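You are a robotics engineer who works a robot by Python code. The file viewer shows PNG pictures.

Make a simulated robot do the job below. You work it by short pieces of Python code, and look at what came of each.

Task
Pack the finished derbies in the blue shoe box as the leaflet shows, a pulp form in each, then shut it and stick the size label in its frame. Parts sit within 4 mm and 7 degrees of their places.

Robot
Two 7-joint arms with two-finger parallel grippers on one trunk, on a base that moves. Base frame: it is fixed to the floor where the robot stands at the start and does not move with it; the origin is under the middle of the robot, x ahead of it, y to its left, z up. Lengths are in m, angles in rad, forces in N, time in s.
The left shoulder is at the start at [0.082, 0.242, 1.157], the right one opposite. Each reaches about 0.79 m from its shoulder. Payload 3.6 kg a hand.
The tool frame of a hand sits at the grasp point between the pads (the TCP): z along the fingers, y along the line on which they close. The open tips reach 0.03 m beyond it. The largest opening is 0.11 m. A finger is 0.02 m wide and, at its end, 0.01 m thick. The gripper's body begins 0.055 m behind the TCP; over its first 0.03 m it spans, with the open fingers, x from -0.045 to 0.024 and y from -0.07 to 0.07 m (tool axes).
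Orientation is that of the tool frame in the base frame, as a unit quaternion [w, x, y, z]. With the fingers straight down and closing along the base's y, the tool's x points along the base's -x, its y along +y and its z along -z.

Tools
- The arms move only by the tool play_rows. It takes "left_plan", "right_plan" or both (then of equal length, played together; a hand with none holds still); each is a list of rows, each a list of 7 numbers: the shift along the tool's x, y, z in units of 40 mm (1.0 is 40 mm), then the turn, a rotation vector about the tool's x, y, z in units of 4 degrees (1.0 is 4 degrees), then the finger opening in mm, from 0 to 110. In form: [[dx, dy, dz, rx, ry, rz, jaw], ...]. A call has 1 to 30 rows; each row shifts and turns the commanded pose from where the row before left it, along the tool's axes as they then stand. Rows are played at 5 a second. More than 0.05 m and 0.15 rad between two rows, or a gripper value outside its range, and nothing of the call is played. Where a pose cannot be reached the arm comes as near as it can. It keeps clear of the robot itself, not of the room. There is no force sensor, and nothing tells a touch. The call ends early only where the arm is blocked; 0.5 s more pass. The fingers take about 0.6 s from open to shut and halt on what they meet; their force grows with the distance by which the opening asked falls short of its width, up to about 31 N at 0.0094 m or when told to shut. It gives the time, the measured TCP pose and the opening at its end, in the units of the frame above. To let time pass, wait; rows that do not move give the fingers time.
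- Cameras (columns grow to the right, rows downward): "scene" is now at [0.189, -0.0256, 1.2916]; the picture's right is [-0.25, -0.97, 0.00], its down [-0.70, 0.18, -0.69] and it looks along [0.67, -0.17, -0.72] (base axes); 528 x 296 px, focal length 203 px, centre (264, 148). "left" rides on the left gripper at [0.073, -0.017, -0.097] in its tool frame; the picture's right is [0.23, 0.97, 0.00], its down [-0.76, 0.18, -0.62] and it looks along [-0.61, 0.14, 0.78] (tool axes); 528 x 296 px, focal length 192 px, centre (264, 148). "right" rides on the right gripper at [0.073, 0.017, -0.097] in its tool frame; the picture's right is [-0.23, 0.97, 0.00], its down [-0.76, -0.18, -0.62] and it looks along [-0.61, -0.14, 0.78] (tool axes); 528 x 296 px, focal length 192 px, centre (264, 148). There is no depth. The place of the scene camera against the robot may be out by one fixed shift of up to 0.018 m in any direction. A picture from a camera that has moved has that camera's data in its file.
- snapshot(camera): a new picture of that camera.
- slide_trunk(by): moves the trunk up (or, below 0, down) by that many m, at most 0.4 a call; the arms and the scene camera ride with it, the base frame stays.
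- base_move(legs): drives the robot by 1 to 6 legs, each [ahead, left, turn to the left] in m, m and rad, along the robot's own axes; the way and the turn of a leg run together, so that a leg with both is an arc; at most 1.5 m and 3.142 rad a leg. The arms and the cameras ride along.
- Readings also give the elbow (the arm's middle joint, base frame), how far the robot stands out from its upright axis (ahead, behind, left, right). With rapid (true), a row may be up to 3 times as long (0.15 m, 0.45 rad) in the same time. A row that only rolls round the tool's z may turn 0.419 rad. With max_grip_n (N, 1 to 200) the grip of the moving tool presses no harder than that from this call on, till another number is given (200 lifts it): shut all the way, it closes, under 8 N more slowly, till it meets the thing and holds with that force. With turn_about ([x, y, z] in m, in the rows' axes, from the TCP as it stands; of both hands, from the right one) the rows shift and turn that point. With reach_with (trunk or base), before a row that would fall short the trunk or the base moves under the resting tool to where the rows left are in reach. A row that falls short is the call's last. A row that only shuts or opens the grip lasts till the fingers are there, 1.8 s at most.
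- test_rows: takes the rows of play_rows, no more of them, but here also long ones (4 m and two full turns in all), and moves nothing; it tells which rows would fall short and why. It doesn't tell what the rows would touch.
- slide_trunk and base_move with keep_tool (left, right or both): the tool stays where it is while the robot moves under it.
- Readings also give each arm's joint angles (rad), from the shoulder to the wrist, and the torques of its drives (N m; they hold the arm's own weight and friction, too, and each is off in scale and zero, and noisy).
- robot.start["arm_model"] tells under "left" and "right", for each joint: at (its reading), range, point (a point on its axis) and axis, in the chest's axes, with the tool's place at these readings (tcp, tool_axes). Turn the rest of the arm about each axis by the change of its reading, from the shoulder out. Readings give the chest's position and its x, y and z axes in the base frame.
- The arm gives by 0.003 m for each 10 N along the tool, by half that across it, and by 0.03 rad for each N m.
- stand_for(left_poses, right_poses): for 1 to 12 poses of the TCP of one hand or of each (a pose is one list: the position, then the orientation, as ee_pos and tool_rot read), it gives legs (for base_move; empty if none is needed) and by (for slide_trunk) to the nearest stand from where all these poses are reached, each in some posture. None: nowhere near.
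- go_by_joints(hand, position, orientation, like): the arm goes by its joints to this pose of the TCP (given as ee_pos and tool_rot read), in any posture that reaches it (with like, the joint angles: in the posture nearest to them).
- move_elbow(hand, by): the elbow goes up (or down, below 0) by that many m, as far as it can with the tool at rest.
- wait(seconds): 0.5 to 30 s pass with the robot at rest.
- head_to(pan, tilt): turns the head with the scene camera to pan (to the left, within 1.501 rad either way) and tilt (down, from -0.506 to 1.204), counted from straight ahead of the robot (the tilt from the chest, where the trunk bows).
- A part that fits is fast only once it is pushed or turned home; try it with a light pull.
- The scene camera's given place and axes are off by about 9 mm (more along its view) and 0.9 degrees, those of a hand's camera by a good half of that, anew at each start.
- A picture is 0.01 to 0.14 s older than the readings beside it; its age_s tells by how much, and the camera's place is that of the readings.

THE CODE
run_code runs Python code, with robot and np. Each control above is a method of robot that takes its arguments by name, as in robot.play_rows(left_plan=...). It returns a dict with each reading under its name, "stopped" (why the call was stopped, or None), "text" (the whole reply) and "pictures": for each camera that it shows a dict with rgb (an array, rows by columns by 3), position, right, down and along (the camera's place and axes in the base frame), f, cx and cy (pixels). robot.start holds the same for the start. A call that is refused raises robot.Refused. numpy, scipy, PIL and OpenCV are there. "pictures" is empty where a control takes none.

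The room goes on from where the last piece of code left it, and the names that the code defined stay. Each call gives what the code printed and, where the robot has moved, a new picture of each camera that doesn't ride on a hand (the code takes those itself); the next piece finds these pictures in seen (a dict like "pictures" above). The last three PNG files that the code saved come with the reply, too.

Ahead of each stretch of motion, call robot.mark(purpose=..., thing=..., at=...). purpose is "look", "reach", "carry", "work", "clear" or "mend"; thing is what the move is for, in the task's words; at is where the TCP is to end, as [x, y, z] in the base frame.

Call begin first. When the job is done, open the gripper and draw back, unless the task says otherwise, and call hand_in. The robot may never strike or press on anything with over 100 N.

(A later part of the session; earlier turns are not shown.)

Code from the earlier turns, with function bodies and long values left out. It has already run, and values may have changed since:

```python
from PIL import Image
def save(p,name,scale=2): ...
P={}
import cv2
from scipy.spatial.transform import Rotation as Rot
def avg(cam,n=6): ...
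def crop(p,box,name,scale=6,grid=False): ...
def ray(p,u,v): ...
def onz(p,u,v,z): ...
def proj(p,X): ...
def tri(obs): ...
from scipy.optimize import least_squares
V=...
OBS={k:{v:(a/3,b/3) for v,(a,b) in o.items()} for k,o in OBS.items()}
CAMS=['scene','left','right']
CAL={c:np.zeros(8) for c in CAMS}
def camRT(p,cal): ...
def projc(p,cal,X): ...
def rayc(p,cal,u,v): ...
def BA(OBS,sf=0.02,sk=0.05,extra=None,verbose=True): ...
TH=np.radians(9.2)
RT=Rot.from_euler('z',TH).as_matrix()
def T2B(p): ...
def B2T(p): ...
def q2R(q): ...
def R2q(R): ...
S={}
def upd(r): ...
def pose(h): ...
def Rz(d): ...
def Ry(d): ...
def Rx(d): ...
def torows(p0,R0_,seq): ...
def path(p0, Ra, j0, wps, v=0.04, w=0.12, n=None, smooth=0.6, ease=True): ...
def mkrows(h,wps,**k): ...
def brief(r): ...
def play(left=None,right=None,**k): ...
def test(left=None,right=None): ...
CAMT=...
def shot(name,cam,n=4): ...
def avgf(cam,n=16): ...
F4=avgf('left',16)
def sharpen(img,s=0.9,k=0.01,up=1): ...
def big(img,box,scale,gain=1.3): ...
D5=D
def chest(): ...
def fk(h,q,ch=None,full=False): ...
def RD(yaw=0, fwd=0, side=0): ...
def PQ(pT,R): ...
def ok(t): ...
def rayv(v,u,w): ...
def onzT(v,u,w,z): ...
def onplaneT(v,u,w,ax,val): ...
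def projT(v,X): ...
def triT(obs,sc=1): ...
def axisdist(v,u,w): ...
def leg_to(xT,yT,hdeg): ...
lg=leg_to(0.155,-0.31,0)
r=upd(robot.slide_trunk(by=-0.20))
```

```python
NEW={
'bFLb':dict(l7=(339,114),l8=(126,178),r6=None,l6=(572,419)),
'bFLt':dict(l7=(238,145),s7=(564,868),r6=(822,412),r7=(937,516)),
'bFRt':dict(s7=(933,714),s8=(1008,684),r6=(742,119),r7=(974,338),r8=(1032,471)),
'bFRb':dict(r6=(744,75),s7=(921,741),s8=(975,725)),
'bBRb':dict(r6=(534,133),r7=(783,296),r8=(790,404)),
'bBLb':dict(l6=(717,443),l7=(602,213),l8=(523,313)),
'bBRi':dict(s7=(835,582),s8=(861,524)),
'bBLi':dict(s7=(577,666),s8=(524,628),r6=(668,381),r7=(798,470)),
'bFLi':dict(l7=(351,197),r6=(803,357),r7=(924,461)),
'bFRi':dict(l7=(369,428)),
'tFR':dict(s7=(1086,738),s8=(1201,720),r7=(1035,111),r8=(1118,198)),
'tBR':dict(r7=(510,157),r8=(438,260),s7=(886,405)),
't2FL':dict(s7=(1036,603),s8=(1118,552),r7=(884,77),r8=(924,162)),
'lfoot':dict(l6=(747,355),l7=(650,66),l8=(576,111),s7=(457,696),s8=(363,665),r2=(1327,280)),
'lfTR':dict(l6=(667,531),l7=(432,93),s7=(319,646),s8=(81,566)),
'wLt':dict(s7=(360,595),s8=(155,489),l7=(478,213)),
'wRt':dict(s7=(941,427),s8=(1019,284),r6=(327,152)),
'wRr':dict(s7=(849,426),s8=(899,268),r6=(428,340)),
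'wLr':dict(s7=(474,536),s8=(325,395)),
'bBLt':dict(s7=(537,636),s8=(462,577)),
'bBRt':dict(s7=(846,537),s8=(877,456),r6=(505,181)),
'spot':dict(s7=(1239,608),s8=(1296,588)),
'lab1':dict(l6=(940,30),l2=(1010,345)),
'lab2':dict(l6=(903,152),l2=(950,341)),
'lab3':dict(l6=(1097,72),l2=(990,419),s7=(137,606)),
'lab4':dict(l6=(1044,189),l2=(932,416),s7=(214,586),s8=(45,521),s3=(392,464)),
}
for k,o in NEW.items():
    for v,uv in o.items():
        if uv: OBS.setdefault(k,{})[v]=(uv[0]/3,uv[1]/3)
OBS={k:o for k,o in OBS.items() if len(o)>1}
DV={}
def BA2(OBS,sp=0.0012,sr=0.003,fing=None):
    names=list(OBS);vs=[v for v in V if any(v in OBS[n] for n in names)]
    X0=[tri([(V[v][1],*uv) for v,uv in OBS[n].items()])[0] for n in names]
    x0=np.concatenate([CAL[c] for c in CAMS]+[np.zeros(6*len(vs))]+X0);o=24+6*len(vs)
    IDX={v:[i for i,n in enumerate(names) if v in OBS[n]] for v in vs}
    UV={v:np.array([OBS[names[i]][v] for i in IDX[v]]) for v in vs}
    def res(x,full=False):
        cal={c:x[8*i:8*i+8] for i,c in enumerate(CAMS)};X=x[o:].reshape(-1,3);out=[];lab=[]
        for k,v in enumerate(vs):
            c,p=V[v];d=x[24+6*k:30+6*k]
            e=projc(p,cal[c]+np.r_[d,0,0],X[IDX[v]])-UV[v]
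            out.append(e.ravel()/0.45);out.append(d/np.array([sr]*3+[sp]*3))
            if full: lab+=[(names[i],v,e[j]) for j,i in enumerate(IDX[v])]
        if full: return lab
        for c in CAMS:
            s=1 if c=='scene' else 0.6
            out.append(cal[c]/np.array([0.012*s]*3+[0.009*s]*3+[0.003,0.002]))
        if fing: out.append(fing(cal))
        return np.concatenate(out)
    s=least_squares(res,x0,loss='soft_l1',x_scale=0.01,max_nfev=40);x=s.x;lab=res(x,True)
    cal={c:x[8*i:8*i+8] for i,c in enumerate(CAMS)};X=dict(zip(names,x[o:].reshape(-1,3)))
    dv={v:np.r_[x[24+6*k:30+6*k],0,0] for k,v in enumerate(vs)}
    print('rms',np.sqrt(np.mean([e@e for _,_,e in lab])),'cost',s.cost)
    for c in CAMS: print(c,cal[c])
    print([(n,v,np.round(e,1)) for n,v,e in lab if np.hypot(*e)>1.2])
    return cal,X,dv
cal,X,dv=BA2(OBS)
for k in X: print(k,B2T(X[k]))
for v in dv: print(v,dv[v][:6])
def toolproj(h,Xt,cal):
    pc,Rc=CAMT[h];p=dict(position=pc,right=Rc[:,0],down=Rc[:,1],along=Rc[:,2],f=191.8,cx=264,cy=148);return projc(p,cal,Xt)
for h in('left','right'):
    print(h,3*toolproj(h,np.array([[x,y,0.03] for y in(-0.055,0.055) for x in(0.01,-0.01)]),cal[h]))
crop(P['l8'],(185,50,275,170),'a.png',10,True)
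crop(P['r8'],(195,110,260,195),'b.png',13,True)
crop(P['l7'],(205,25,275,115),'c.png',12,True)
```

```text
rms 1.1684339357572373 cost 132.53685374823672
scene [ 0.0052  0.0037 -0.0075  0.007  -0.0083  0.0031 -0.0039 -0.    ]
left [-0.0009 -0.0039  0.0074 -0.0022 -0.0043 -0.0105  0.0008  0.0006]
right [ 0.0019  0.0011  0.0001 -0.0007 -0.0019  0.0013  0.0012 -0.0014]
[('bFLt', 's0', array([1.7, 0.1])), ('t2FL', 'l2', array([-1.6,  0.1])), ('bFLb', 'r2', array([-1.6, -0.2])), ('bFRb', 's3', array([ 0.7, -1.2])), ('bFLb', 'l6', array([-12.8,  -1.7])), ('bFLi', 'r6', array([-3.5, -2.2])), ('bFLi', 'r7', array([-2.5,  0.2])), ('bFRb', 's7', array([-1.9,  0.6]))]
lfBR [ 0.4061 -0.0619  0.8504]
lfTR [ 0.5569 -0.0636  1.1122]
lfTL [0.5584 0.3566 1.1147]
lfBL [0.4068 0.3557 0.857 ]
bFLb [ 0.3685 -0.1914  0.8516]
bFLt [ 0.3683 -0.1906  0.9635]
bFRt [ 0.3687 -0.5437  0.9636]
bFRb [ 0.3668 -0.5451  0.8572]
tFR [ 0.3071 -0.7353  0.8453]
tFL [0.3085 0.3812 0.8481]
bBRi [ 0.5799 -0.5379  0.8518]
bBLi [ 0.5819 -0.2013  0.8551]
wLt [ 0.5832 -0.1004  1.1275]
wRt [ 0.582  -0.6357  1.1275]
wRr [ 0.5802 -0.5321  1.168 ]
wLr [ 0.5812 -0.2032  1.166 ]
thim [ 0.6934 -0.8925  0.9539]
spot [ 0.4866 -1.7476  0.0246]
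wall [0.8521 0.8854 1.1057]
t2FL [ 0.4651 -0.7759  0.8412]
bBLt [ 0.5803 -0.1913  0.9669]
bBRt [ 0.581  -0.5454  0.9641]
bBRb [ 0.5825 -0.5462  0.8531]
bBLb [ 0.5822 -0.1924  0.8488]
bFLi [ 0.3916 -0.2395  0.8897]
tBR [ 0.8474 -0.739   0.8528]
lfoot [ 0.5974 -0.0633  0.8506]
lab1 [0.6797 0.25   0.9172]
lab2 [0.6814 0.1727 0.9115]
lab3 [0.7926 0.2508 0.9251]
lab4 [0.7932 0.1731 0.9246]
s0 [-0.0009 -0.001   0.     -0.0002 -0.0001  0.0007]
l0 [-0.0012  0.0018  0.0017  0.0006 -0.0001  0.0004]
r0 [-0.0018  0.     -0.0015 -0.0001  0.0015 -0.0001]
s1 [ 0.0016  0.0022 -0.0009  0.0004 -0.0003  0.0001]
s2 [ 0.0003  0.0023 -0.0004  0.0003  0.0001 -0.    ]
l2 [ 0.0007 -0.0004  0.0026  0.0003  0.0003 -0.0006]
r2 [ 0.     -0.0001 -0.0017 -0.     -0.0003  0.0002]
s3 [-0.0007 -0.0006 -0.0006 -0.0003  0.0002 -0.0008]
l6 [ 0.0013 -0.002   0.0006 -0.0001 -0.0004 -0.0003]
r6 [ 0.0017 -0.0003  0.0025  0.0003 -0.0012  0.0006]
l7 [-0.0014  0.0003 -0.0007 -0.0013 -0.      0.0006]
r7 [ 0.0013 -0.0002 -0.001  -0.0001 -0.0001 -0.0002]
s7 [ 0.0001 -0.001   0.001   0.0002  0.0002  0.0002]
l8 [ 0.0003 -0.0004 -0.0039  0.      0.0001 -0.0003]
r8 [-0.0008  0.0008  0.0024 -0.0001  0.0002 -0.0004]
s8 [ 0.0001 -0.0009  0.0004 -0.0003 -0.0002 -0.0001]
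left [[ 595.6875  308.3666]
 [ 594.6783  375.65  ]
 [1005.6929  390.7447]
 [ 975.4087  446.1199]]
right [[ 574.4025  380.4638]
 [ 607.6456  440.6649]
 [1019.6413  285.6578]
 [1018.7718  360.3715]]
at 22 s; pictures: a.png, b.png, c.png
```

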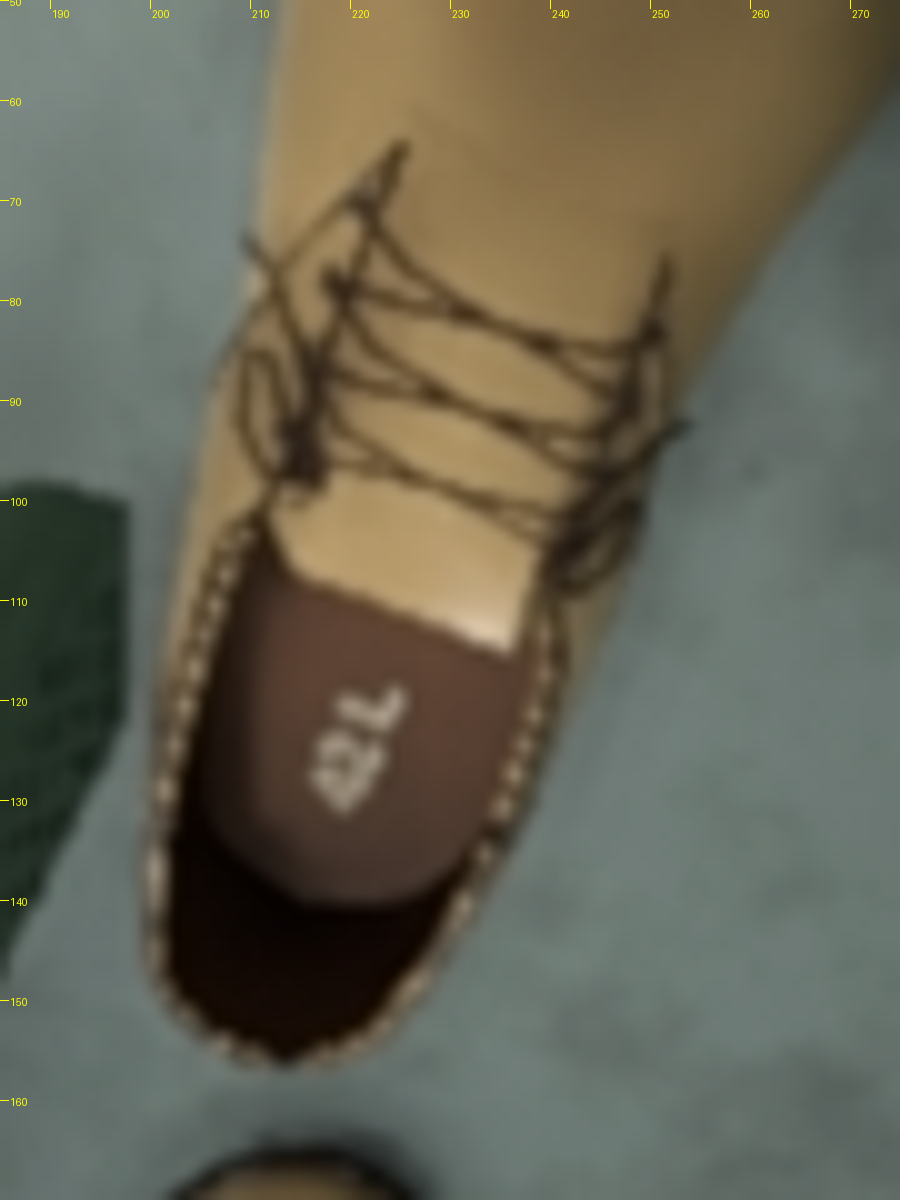

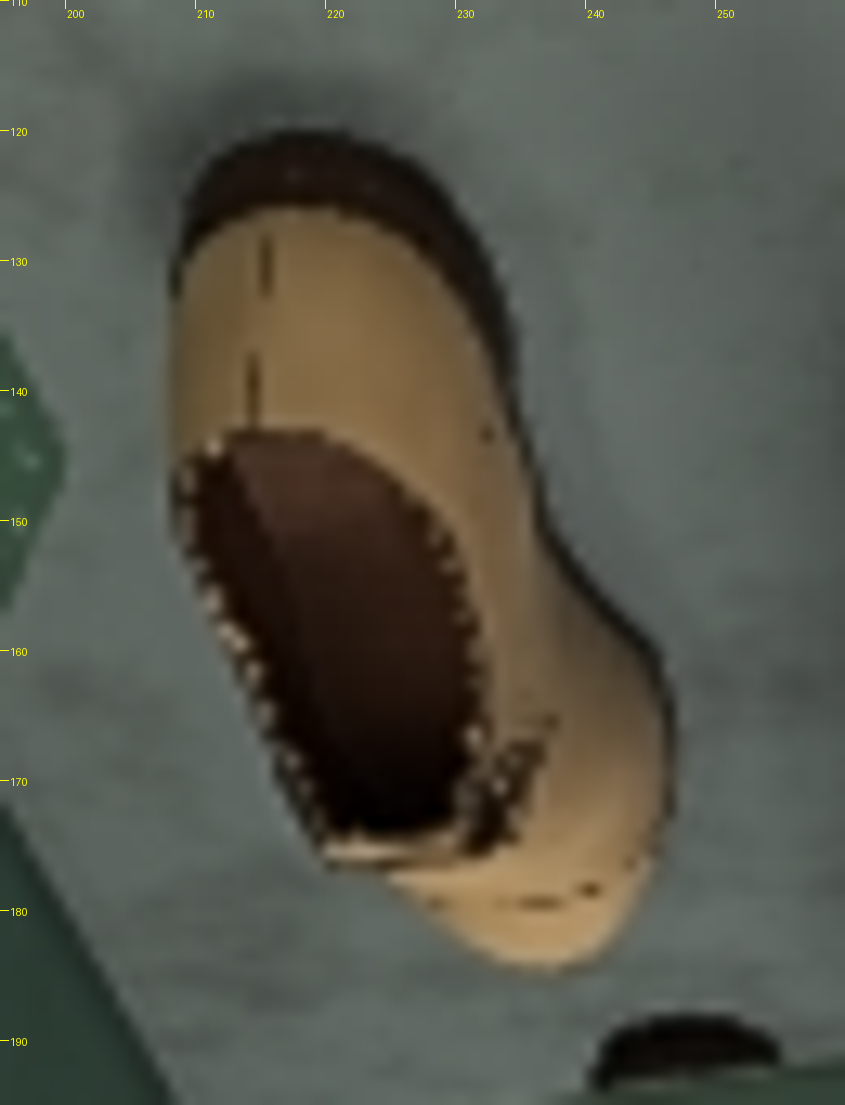

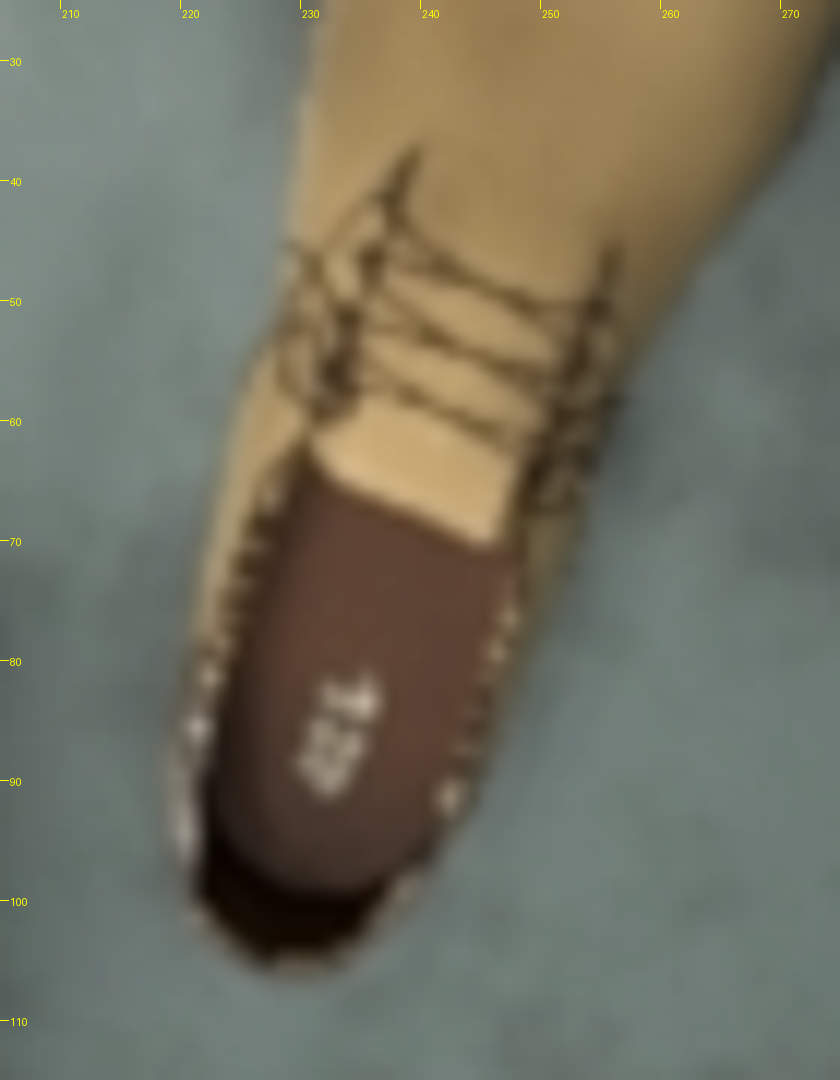

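```python
del OBS['bFLb']['l6']; del OBS['bFLi']
OBS['tgL']=dict(l8=(214.8,107.2),l7=(232.9,64.8),l6=(267,154.5))
OBS['tgR']=dict(l8=(236,115.5),l7=(245.8,70.7),l6=(276.2,155.8))
OBS['lcL']=dict(l8=(225.5,64.3),l7=(239.8,37.3),l6=(268.7,134.7))
OBS['lcR']=dict(l8=(251.7,75.5),l7=(256.25,45))
OBS['heel']=dict(l8=(213.5,155.8),l7=(227.9,105.8),l6=(263,174))
OBS['42L']=dict(l8=(221,124.8),l7=(233.2,86.3),l6=(264.2,156.2))
FO={'left':np.array([(593,299),(591,360),(1019,384),(987,436),(456,582),(653,607),(1067,660),(1214,678),(405,516),(1222,623),(300,665),(1328,770)])/3,
    'right':np.array([(570,379),(601,435),(1015,284),(1014,357),(341,698),(504,676),(979,613),(1212,582),(327,643),(1260,504),(207,806),(1419,678)])/3}
def fgeom(g):
    w,zt,xs,zs,a,b,xr,yr,z1,z2=g
    return np.array([[w,-.055,zt],[-w,-.055,zt],[w,.055,zt],[-w,.055,zt],[xs,-a,zs],[xs,-b,zs],[xs,b,zs],[xs,a,zs],[xr,-yr,z1],[xr,yr,z1],[xr,-yr,z2],[xr,yr,z2]])
G0=np.array([0.01,0.03,0.016,-0.063,0.04,0.02,0.015,0.05,-0.055,-0.075])
def fres(cal,g): return np.concatenate([(toolproj(h,fgeom(g),cal[h])-FO[h]).ravel()/0.5 for h in FO]+[[(g[0]-0.01)/0.001,(g[1]-0.03)/0.001]])
# exact camera mounts from the given poses
for h,v in(('left','l8'),('right','r8')):
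    p,R=pose(h);q=V[v][1];print(h,R.T@(q['position']-p),R.T@np.array([q['right'],q['down'],q['along']]).T, CAMT[h][1])
    Rm=R.T@np.array([q['right'],q['down'],q['along']]).T;u,_,vt=np.linalg.svd(Rm);CAMT[h]=(R.T@(q['position']-p),u@vt)
g=G0.copy()
for it in range(3):
    g=least_squares(lambda g:fres(cal,g),g).x
    s=least_squares(lambda x:np.r_[fres({'left':np.r_[x[:6],0,0],'right':np.r_[x[6:12],0,0]},x[12:]),(x[:12]-np.r_[cal['left'][:6],cal['right'][:6]])/np.array(([0.003]*3+[0.004]*3)*2)],np.r_[cal['left'][:6],cal['right'][:6],g]);g=s.x[12:]
    CAL.update(cal);cal,X,dv=BA2(OBS,fing=lambda c:fres(c,g))
    print(g,np.abs(fres(cal,g)).max())
CAL.update(cal)
for k in X: print(k,B2T(X[k]))
crop(P['s0_scene'],(185,100,260,160),'a.png',14,True)
crop(P['s1'],(360,155,430,225),'b.png',14,True)
```

```text
left [ 0.0729 -0.0159 -0.0963] [[ 0.2265 -0.7631 -0.6053]
 [ 0.974   0.178   0.1403]
 [ 0.0008 -0.6212  0.7835]] [[ 0.2293 -0.7605 -0.6075]
 [ 0.9734  0.1802  0.1417]
 [ 0.0017 -0.6238  0.7816]]
right [ 0.0715  0.0163 -0.0951] [[-0.2254 -0.7625 -0.6066]
 [ 0.9743 -0.1775 -0.139 ]
 [-0.0017 -0.6223  0.7829]] [[-0.2293 -0.7605 -0.6075]
 [ 0.9734 -0.1802 -0.1417]
 [-0.0017 -0.6238  0.7816]]
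rms 0.5094492994006891 cost 117.74796284571045
scene [ 0.0053  0.0066 -0.005   0.007  -0.0091  0.0047 -0.0038 -0.0003]
left [-0.0024 -0.0036  0.0122 -0.0044 -0.0021 -0.0062  0.0006 -0.0009]
right [ 0.0061 -0.0038 -0.0008  0.0017 -0.0003  0.0003  0.0018 -0.0002]
[('bFLt', 's0', array([1.5, 0.1])), ('t2FL', 'l2', array([-1.6,  0.3])), ('bFLb', 'r2', array([-1.7, -0.1])), ('lfoot', 'r2', array([-0.3,  1.5])), ('bFRb', 's3', array([ 0.7, -1.2])), ('bFRb', 's7', array([-1.9,  0.7]))]
[ 0.0092  0.03    0.0226 -0.062   0.0448  0.0246  0.0212  0.0543 -0.0527 -0.0716] 4.684695031846218
rms 0.5117980960842052 cost 118.39035655663486
scene [ 0.005   0.0066 -0.0049  0.0071 -0.0091  0.0049 -0.0039 -0.0003]
left [-0.0013 -0.0029  0.0122 -0.0046 -0.0019 -0.0061  0.0007 -0.0009]
right [ 0.0073 -0.0043 -0.0009  0.0018 -0.      0.0004  0.0018 -0.0002]
[('bFLt', 's0', array([1.5, 0.1])), ('t2FL', 'l2', array([-1.6,  0.3])), ('bFLb', 'r2', array([-1.8, -0.1])), ('lfoot', 'r2', array([-0.2,  1.5])), ('bFRb', 's3', array([ 0.7, -1.2])), ('bFRb', 's7', array([-1.9,  0.7]))]
[ 0.0092  0.03    0.0221 -0.0618  0.045   0.0247  0.0208  0.0545 -0.0526 -0.0715] 4.651348248408908
rms 0.512820651955614 cost 118.90467473696464
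scene [ 0.0048  0.0066 -0.0048  0.0071 -0.0092  0.0049 -0.004  -0.0003]
left [-0.0008 -0.0026  0.0123 -0.0047 -0.0017 -0.0061  0.0008 -0.0009]
right [ 0.0078 -0.0045 -0.001   0.0019  0.0001  0.0005  0.0017 -0.0002]
[('bFLt', 's0', array([1.5, 0.1])), ('t2FL', 'l2', array([-1.6,  0.3])), ('bFLb', 'r2', array([-1.8, -0.1])), ('lfoot', 'r2', array([-0.2,  1.5])), ('bFRb', 's3', array([ 0.7, -1.2])), ('bFRb', 's7', array([-1.9,  0.7]))]
[ 0.0092  0.03    0.0219 -0.0618  0.0451  0.0248  0.0207  0.0546 -0.0526 -0.0715] 4.616323633865591
lfBR [ 0.4081 -0.0634  0.8494]
lfTR [ 0.5586 -0.066   1.1117]
lfTL [0.5628 0.3549 1.1135]
lfBL [0.4103 0.3541 0.8566]
bFLb [ 0.37   -0.1925  0.8503]
bFLt [ 0.3701 -0.1918  0.9623]
bFRt [ 0.3687 -0.5444  0.9636]
bFRb [ 0.3665 -0.5459  0.857 ]
tFR [ 0.3065 -0.736   0.845 ]
tFL [0.3119 0.3794 0.8487]
bBRi [ 0.5805 -0.5403  0.8496]
bBLi [ 0.5837 -0.2028  0.8526]
wLt [ 0.5847 -0.1027  1.1269]
wRt [ 0.5815 -0.6368  1.1273]
wRr [ 0.5797 -0.5331  1.1678]
wLr [ 0.5822 -0.2054  1.1655]
thim [ 0.6914 -0.8938  0.9535]
spot [ 0.4833 -1.7649  0.009 ]
wall [0.8577 0.8816 1.1054]
t2FL [ 0.4641 -0.7771  0.8408]
bBLt [ 0.5813 -0.1935  0.9665]
bBRt [ 0.5808 -0.5469  0.9637]
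bBRb [ 0.5824 -0.5481  0.8528]
bBLb [ 0.585  -0.1917  0.8538]
tBR [ 0.8466 -0.7415  0.8544]
lfoot [ 0.5991 -0.0661  0.8507]
lab1 [0.6813 0.2458 0.919 ]
lab2 [0.6831 0.1689 0.9129]
lab3 [0.7946 0.2469 0.9249]
lab4 [0.7951 0.1692 0.9245]
tgL [ 0.6666 -0.1103  0.9601]
tgR [ 0.6962 -0.1139  0.956 ]
lcL [ 0.6635 -0.0628  0.9265]
lcR [ 0.7005 -0.0634  0.928 ]
heel [ 0.6817 -0.2248  0.9284]
42L [ 0.6788 -0.1923  0.8728]
at 22 s; pictures: a.png, b.png
```

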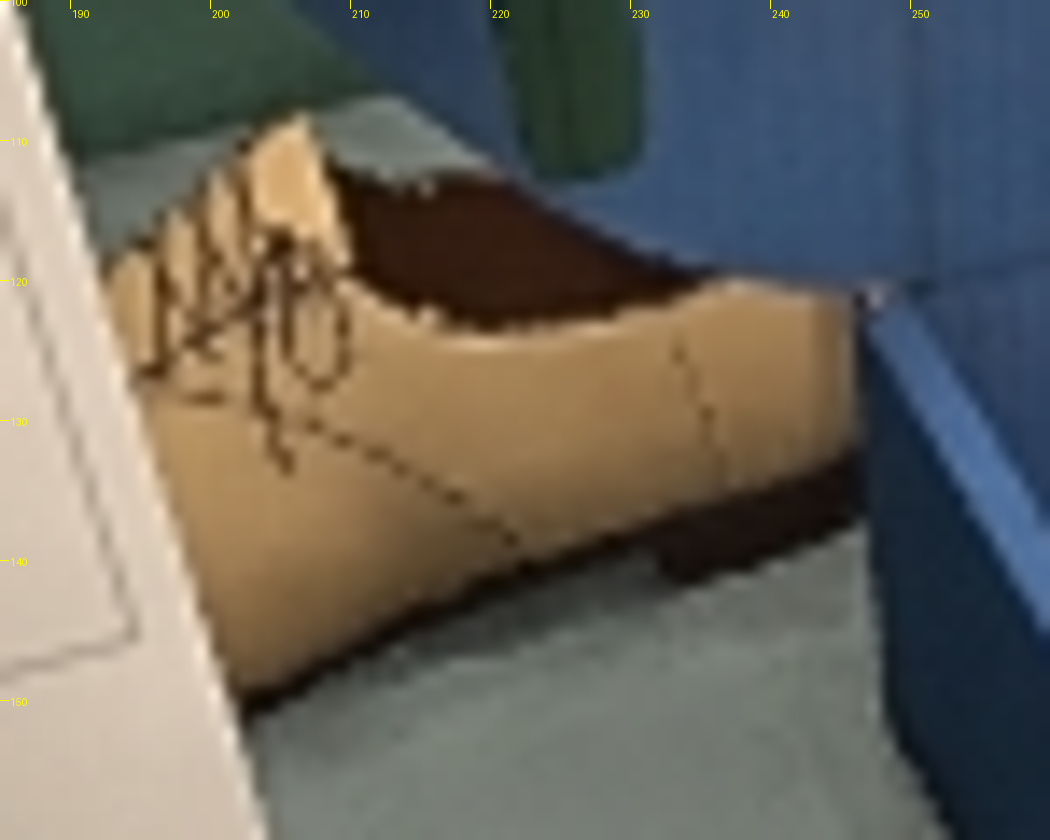

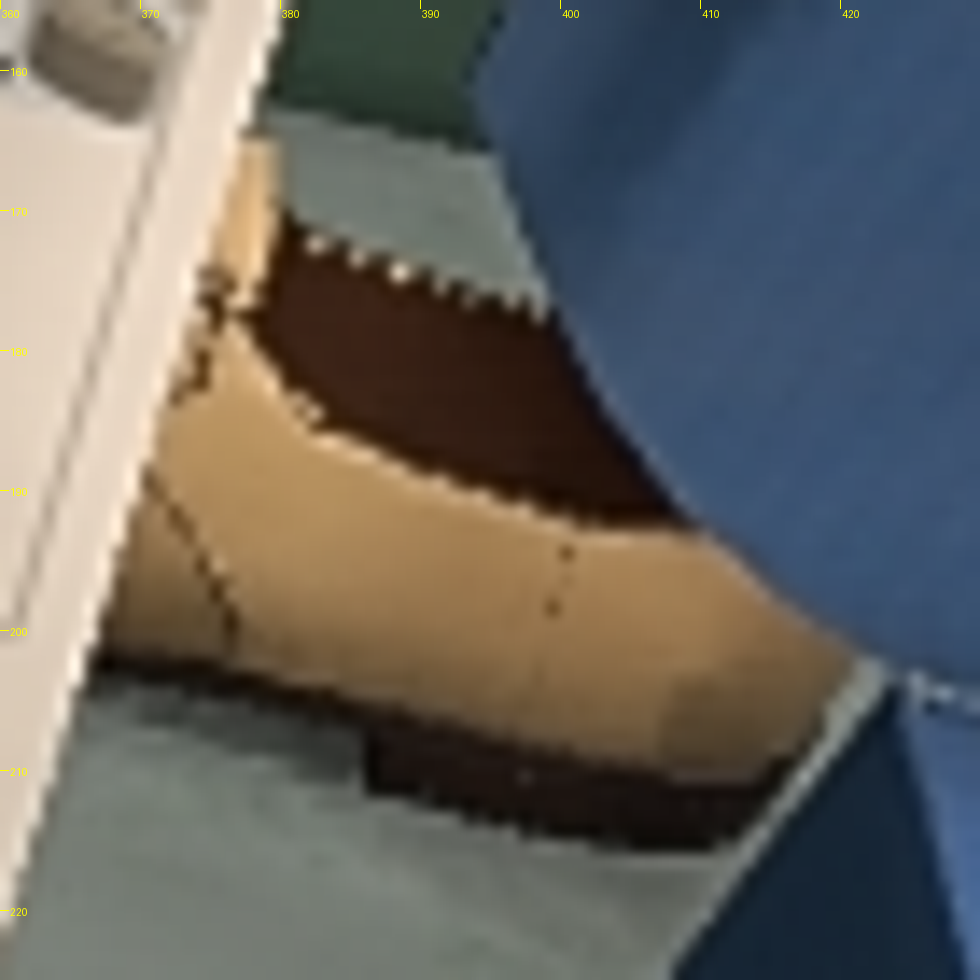

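```python
r=robot.snapshot(camera='left');print(r['text'][:600]);upd(r)
for h in('left','right'):
    r=upd(robot.snapshot(camera=h));p,R=pose(h);q=r['pictures'][h];print(h,R.T@(q['position']-p))
DV.update(dv)
def calv(v): return CAL[V[v][0]]+DV.get(v,0)
def rayv(v,u,w): return rayc(V[v][1],calv(v),u,w)
def projT(v,X): return projc(V[v][1],calv(v),np.asarray(X,float)@RT.T)
from PIL import ImageDraw
def ortho(v,xr,yr,z,res=0.0004,img=None,gain=1.2,grid=0.02):
    # picture: up = +x', right = -y'
    xs=np.arange(xr[1],xr[0],-res)-res/2;ys=np.arange(yr[1],yr[0],-res)-res/2
    G=np.stack(np.broadcast_arrays(xs[:,None],ys[None,:],z),-1)
    uv=projT(v,G).astype(np.float32)-0.5
    src=(V[v][1]['rgb'] if img is None else img).astype(np.float32)
    im=Image.fromarray(np.clip(cv2.remap(src,uv[...,0],uv[...,1],cv2.INTER_CUBIC)*gain,0,255).astype(np.uint8))
    d=ImageDraw.Draw(im,'RGBA')
    if grid:
        for x in np.arange(np.ceil(xr[0]/grid)*grid,xr[1],grid):
            Y=(xr[1]-x)/res;d.line([(0,Y),(im.width,Y)],fill=(255,255,0,60));d.text((2,Y),'%.3f'%x,fill=(255,255,0))
        for y in np.arange(np.ceil(yr[0]/grid)*grid,yr[1],grid):
            Xp=(yr[1]-y)/res;d.line([(Xp,0),(Xp,im.height)],fill=(255,255,0,60));d.text((Xp+2,2),'%.3f'%y,fill=(255,255,0))
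    return im
def stack(ims,name):
    W=max(i.width for i in ims);H=sum(i.height for i in ims);o=Image.new('RGB',(W,H));y=0
    for i in ims:o.paste(i,(0,y));y+=i.height
    o.save(name)
stack([ortho(v,(0.62,0.75),(-0.27,0.11),0.858,0.0003) for v in('l6','l7','s8')],'a.png')
stack([ortho(v,(0.62,0.76),(-0.62,-0.24),0.858,0.0003) for v in('l7','r7')],'b.png')
stack([ortho(v,(0.63,0.73),(-0.25,-0.05),0.925,0.0002) for v in('l8','l7')],'c.png')
```

```text
taken
left [ 0.0729 -0.0159 -0.0963]
right [ 0.0715  0.0163 -0.0951]
at 22 s; pictures: a.png, b.png, c.png
```

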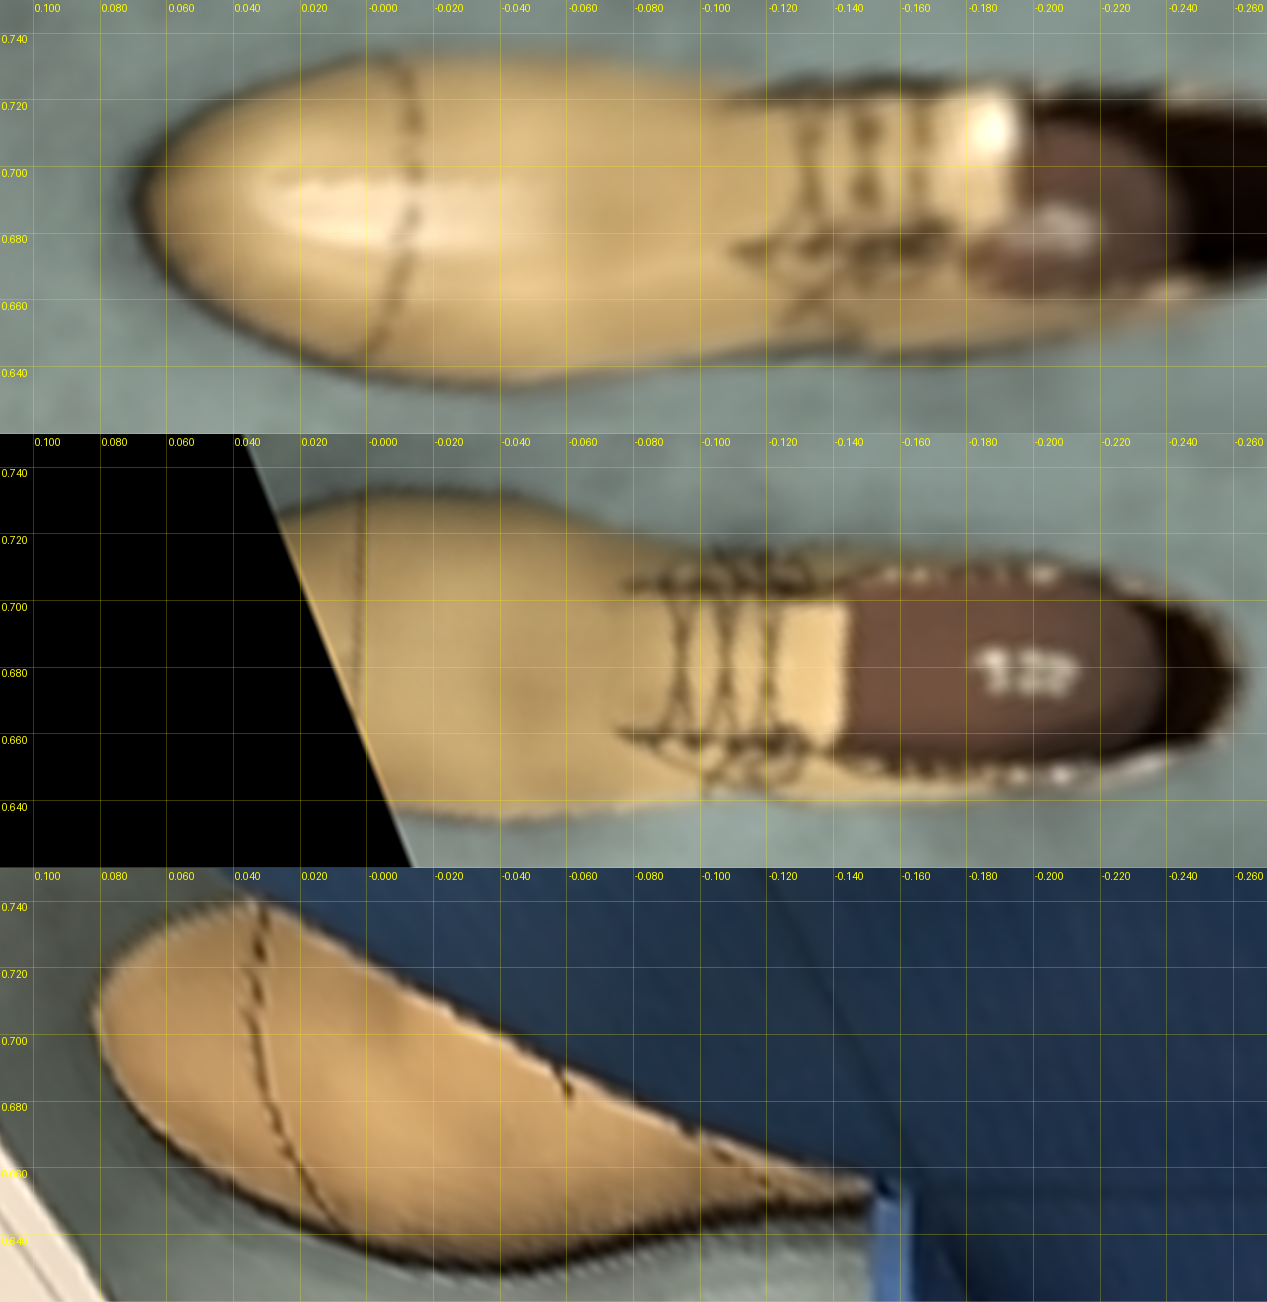

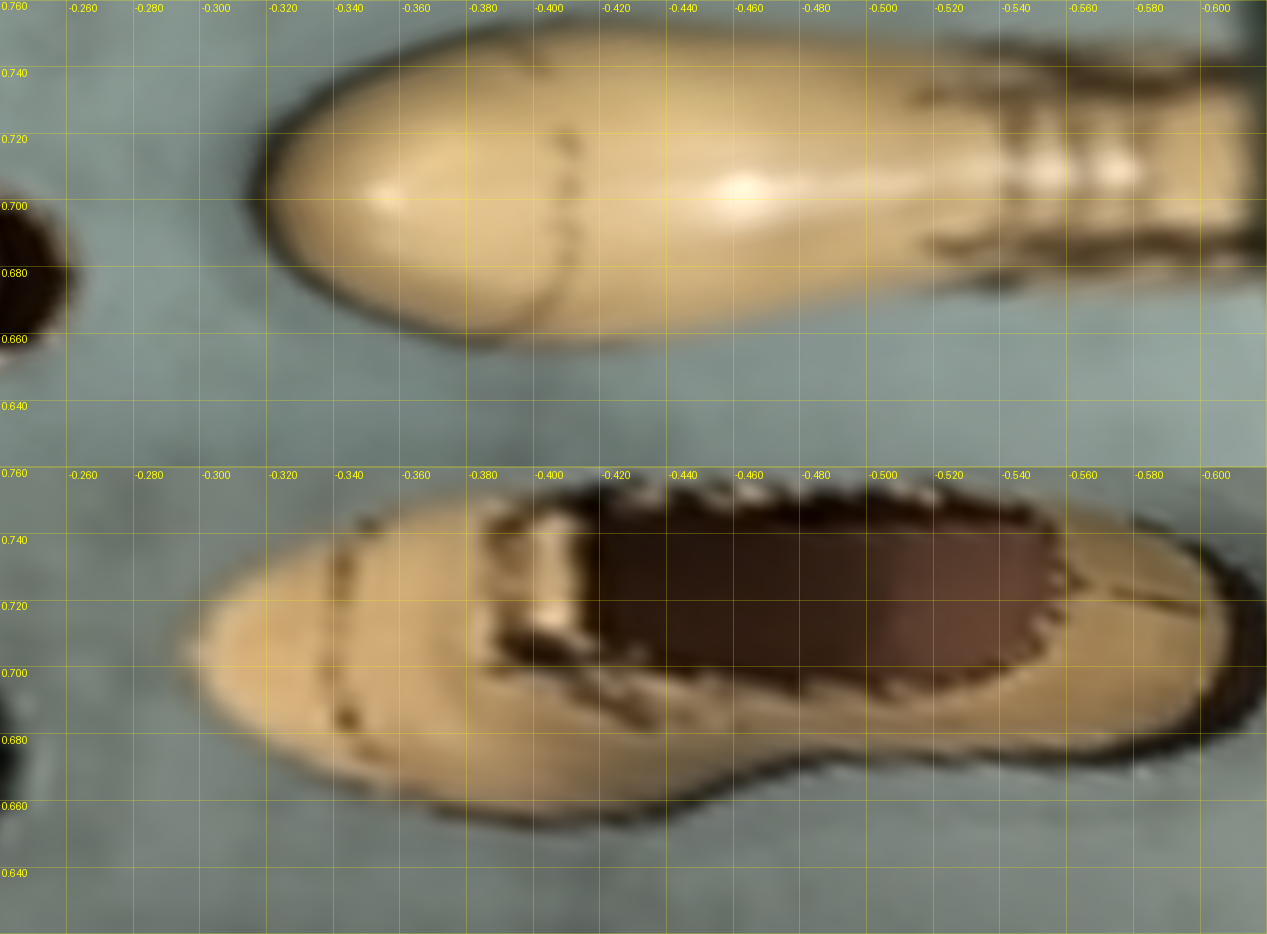

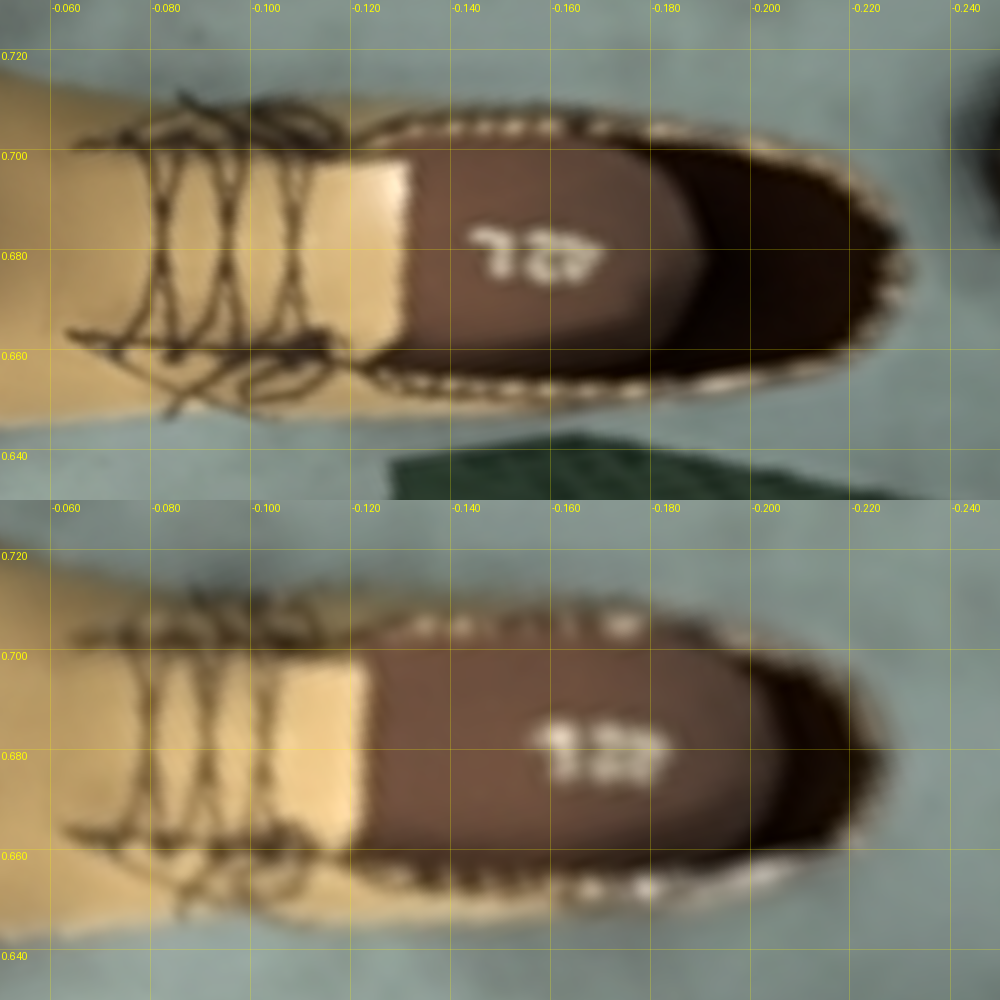

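```python
for h in CAMT:
    sg=1 if h=='left' else -1
    CAMT[h]=(np.array([0.073,-0.017*sg,-0.097]),CAMT[h][1])
print('collar near side')
for u,v in[(350,285),(400,318),(450,330),(520,335),(600,325),(680,300),(740,283),(810,292)]: print(onplaneT('s0',185+u/14,100+v/14,0,0.654))
print('s1')
for u,v in[(235,320),(310,415),(380,455),(460,485),(560,520),(640,530),(700,533)]: print(onplaneT('s1',360+u/14,155+v/14,0,0.654))
print('tongue',triT([('s0',185+300/14,100+115/14),('l8',236,115.5),('l7',245.8,70.7)]))
print('heel block',onplaneT('s1',360+365/14,155+795/14,0,0.646),onplaneT('s1',360+365/14,155+735/14,0,0.646))
# toe cap line lies at y'=0.003
for u,v in[(261,563),(254,585),(252,605),(259,628),(272,645)]: print('cap',onplaneT('s8',u/3,v/3,1,0.003))
from scipy.ndimage import map_coordinates, gaussian_filter
BL,BW,BH=0.354,0.214,0.113
def boxpts(a,b,c): return np.array([a*BL/2,b*BW/2,c*BH])
def fitpanel(img,picks,edges):
    A=np.array([np.r_[boxpts(*k),1] for k in picks]);U=np.array(list(picks.values()))
    M=np.linalg.lstsq(A,U,rcond=None)[0]
    g=img.mean(2);ridge=gaussian_filter(g,0.3)-gaussian_filter(g,1.2)
    E=np.concatenate([np.linspace(boxpts(*a),boxpts(*b),40)[3:-3] for a,b in edges]);E=np.c_[E,np.ones(len(E))]
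    return M,A@M-U
def pk(o,s,d): return {k:(o[0]+v[0]/s,o[1]+v[1]/s) for k,v in d.items()}
pk5=pk((125,197),15,{(-1,-1,1):(94,764),(-1,-1,0):(94,930),(1,-1,0):(914,1153),(1,-1,1):(908,985),(1,1,1):(1085,602),(1,1,0):(1092,772)})
pk2=pk((225,122),16,{(-1,-1,1):(148,748),(-1,-1,0):(148,870),(1,-1,0):(788,1045),(1,-1,1):(787,920),(1,1,1):(925,612),(1,1,0):(930,740),(-1,1,1):(288,440)})
pk4=pk((428,100),13,{(-1,-1,1):(107,862),(-1,-1,0):(107,968),(1,-1,0):(632,1110),(1,-1,1):(630,1005),(1,1,1):(748,752),(1,1,0):(752,855),(-1,1,1):(228,608)})
pk3=pk((240,112),16,{(-1,-1,1):(178,680),(-1,-1,0):(180,778),(1,-1,0):(675,912),(1,1,1):(783,570),(1,1,0):(787,670),(-1,1,1):(292,440)})
D4=sharpen(F4,0.72,0.008)[::-1,::-1]
PAN={}
for n,k,im in(('2',pk2,D5),('3',pk3,D4),('4',pk4,D5),('5',pk5,D5)):
    M,e=fitpanel(im,k,[((-1,-1,0),(1,-1,0))]);PAN[n]=(M,im);print(n,M.T,np.abs(e).max())
```

```text
collar near side
[ 0.654  -0.1101  0.9424]
[ 0.654  -0.1182  0.9315]
[ 0.654  -0.1275  0.9255]
[ 0.654  -0.1412  0.9197]
[ 0.654  -0.158   0.9169]
[ 0.654  -0.1755  0.918 ]
[ 0.654  -0.1888  0.9184]
[ 0.654  -0.2039  0.9112]
s1
[ 0.654  -0.1099  0.9445]
[ 0.654  -0.1281  0.927 ]
[ 0.654  -0.1415  0.9219]
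[ 0.654  -0.1554  0.9197]
[ 0.654  -0.1725  0.9177]
[ 0.654  -0.1843  0.9202]
[ 0.654  -0.1926  0.9231]
tongue (array([ 0.696 , -0.1133,  0.9557]), [(np.float64(0.4), np.float64(-0.3)), (np.float64(0.1), np.float64(-0.5)), (np.float64(0.0), np.float64(-0.3))])
heel block [ 0.646  -0.1652  0.8424] [ 0.646  -0.1598  0.8585]
cap [0.7059 0.003  0.8955]
cap [0.6814 0.003  0.8986]
cap [0.6626 0.003  0.8965]
cap [0.6463 0.003  0.8835]
cap [0.638  0.003  0.8646]
2 [[112.8399  40.9974  -1.0371 258.6797]
 [ 30.6321 -89.5152 -69.1372 172.3125]] 0.10937499999988631
3 [[ 87.041   33.0023  -1.6593 270.25  ]
 [ 23.3051 -70.3855 -54.7566 157.2813]] 0.06250000000017053
4 [[113.6191  43.1794  -1.1062 461.0673]
 [ 31.0191 -91.3911 -71.307  170.1154]] 0.13461538461507416
5 [[ 153.8606   55.296    -2.5565  164.5611]
 [  41.8079 -119.0031  -99.115   253.7333]] 0.14444444444447413
at 22 s; pictures: none, as the robot has not moved
```

```python
from scipy.interpolate import splprep,splev
def spl(pts,n=80,per=0):
    pts=np.array(pts,float)
    if per: pts=np.r_[pts,pts[:1]]
    t,_=splprep(pts.T,s=0,per=per,k=2);return np.array(splev(np.linspace(0,1,n),t)).T
def sc(y,x,z): return (y+0.081,x-0.6835,z-0.85)   # from the shoe's middle: toe +, medial +, up
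col=[(-0.113,0.020,0.942),(-0.128,0.026,0.926),(-0.141,0.027,0.921),(-0.158,0.0275,0.919),(-0.175,0.0265,0.919),(-0.19,0.024,0.921),(-0.205,0.0205,0.924),(-0.218,0.013,0.927)]
COL=spl([sc(y,0.6785-w,z) for y,w,z in col]+[sc(-0.2255,0.678,0.928)]+[sc(y,0.6785+w,z) for y,w,z in col[::-1]])
CAP=spl([sc(0.003,x,z) for x,z in[(0.638,0.865),(0.646,0.8835),(0.6626,0.8965),(0.6814,0.8986),(0.706,0.8955),(0.725,0.883),(0.732,0.865)]],30)
so=[(0.070,0.689),(0.060,0.667),(0.040,0.650),(0.020,0.641),(0,0.636),(-0.02,0.633),(-0.04,0.632),(-0.06,0.634),(-0.08,0.638),(-0.1,0.642),(-0.12,0.644),(-0.14,0.644),(-0.16,0.644),(-0.18,0.646),(-0.2,0.650),(-0.22,0.66),(-0.232,0.679),(-0.22,0.699),(-0.2,0.709),(-0.18,0.713),(-0.14,0.714),(-0.1,0.714),(-0.08,0.717),(-0.06,0.725),(-0.04,0.732),(-0.02,0.735),(0,0.734),(0.02,0.729),(0.04,0.721),(0.06,0.707)]
zs=lambda y:np.interp(y,[-0.232,-0.16,-0.1,-0.04,0,0.07],[0.871,0.867,0.860,0.854,0.855,0.864])
SOLE=spl([sc(y,x,zs(y)) for y,x in so],160,1)
TONG=np.linspace(sc(-0.112,0.6666,0.957),sc(-0.113,0.696,0.956),8)
SHOE=[COL,CAP,SOLE,TONG]
def inbox(C,a,b,c,toe,med): return np.c_[a+toe*C[:,0],b+med*C[:,1],c+C[:,2]]
def overlay(n,box,scale,shoes,name=None,gain=1.4):
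    M,img=PAN[n];im=big(img,box,scale,gain);d=ImageDraw.Draw(im)
    for sh,colr in shoes:
        for C in SHOE:
            U=(np.c_[inbox(C,*sh),np.ones(len(C))]@M-box[:2])*scale
            for u in U[::2]: d.ellipse([u[0]-2,u[1]-2,u[0]+2,u[1]+2],fill=colr)
    if name: im.save(name)
    return im
overlay('5',(128,225,203,270),20,[((0,0.052,0.003,1,-1),(255,0,0)),((0,-0.052,0.003,-1,-1),(0,160,0))],'a.png')
overlay('2',(235,145,287,180),26,[((0,0.052,0.045,1,-1),(255,0,0))],'b.png')
overlay('3',(248,138,292,168),30,[((0,0.052,0.003,1,-1),(255,0,0)),((0,-0.052,0.045,-1,-1),(0,200,0))],'c.png')
```

```text
at 22 s; pictures: a.png, b.png, c.png
```

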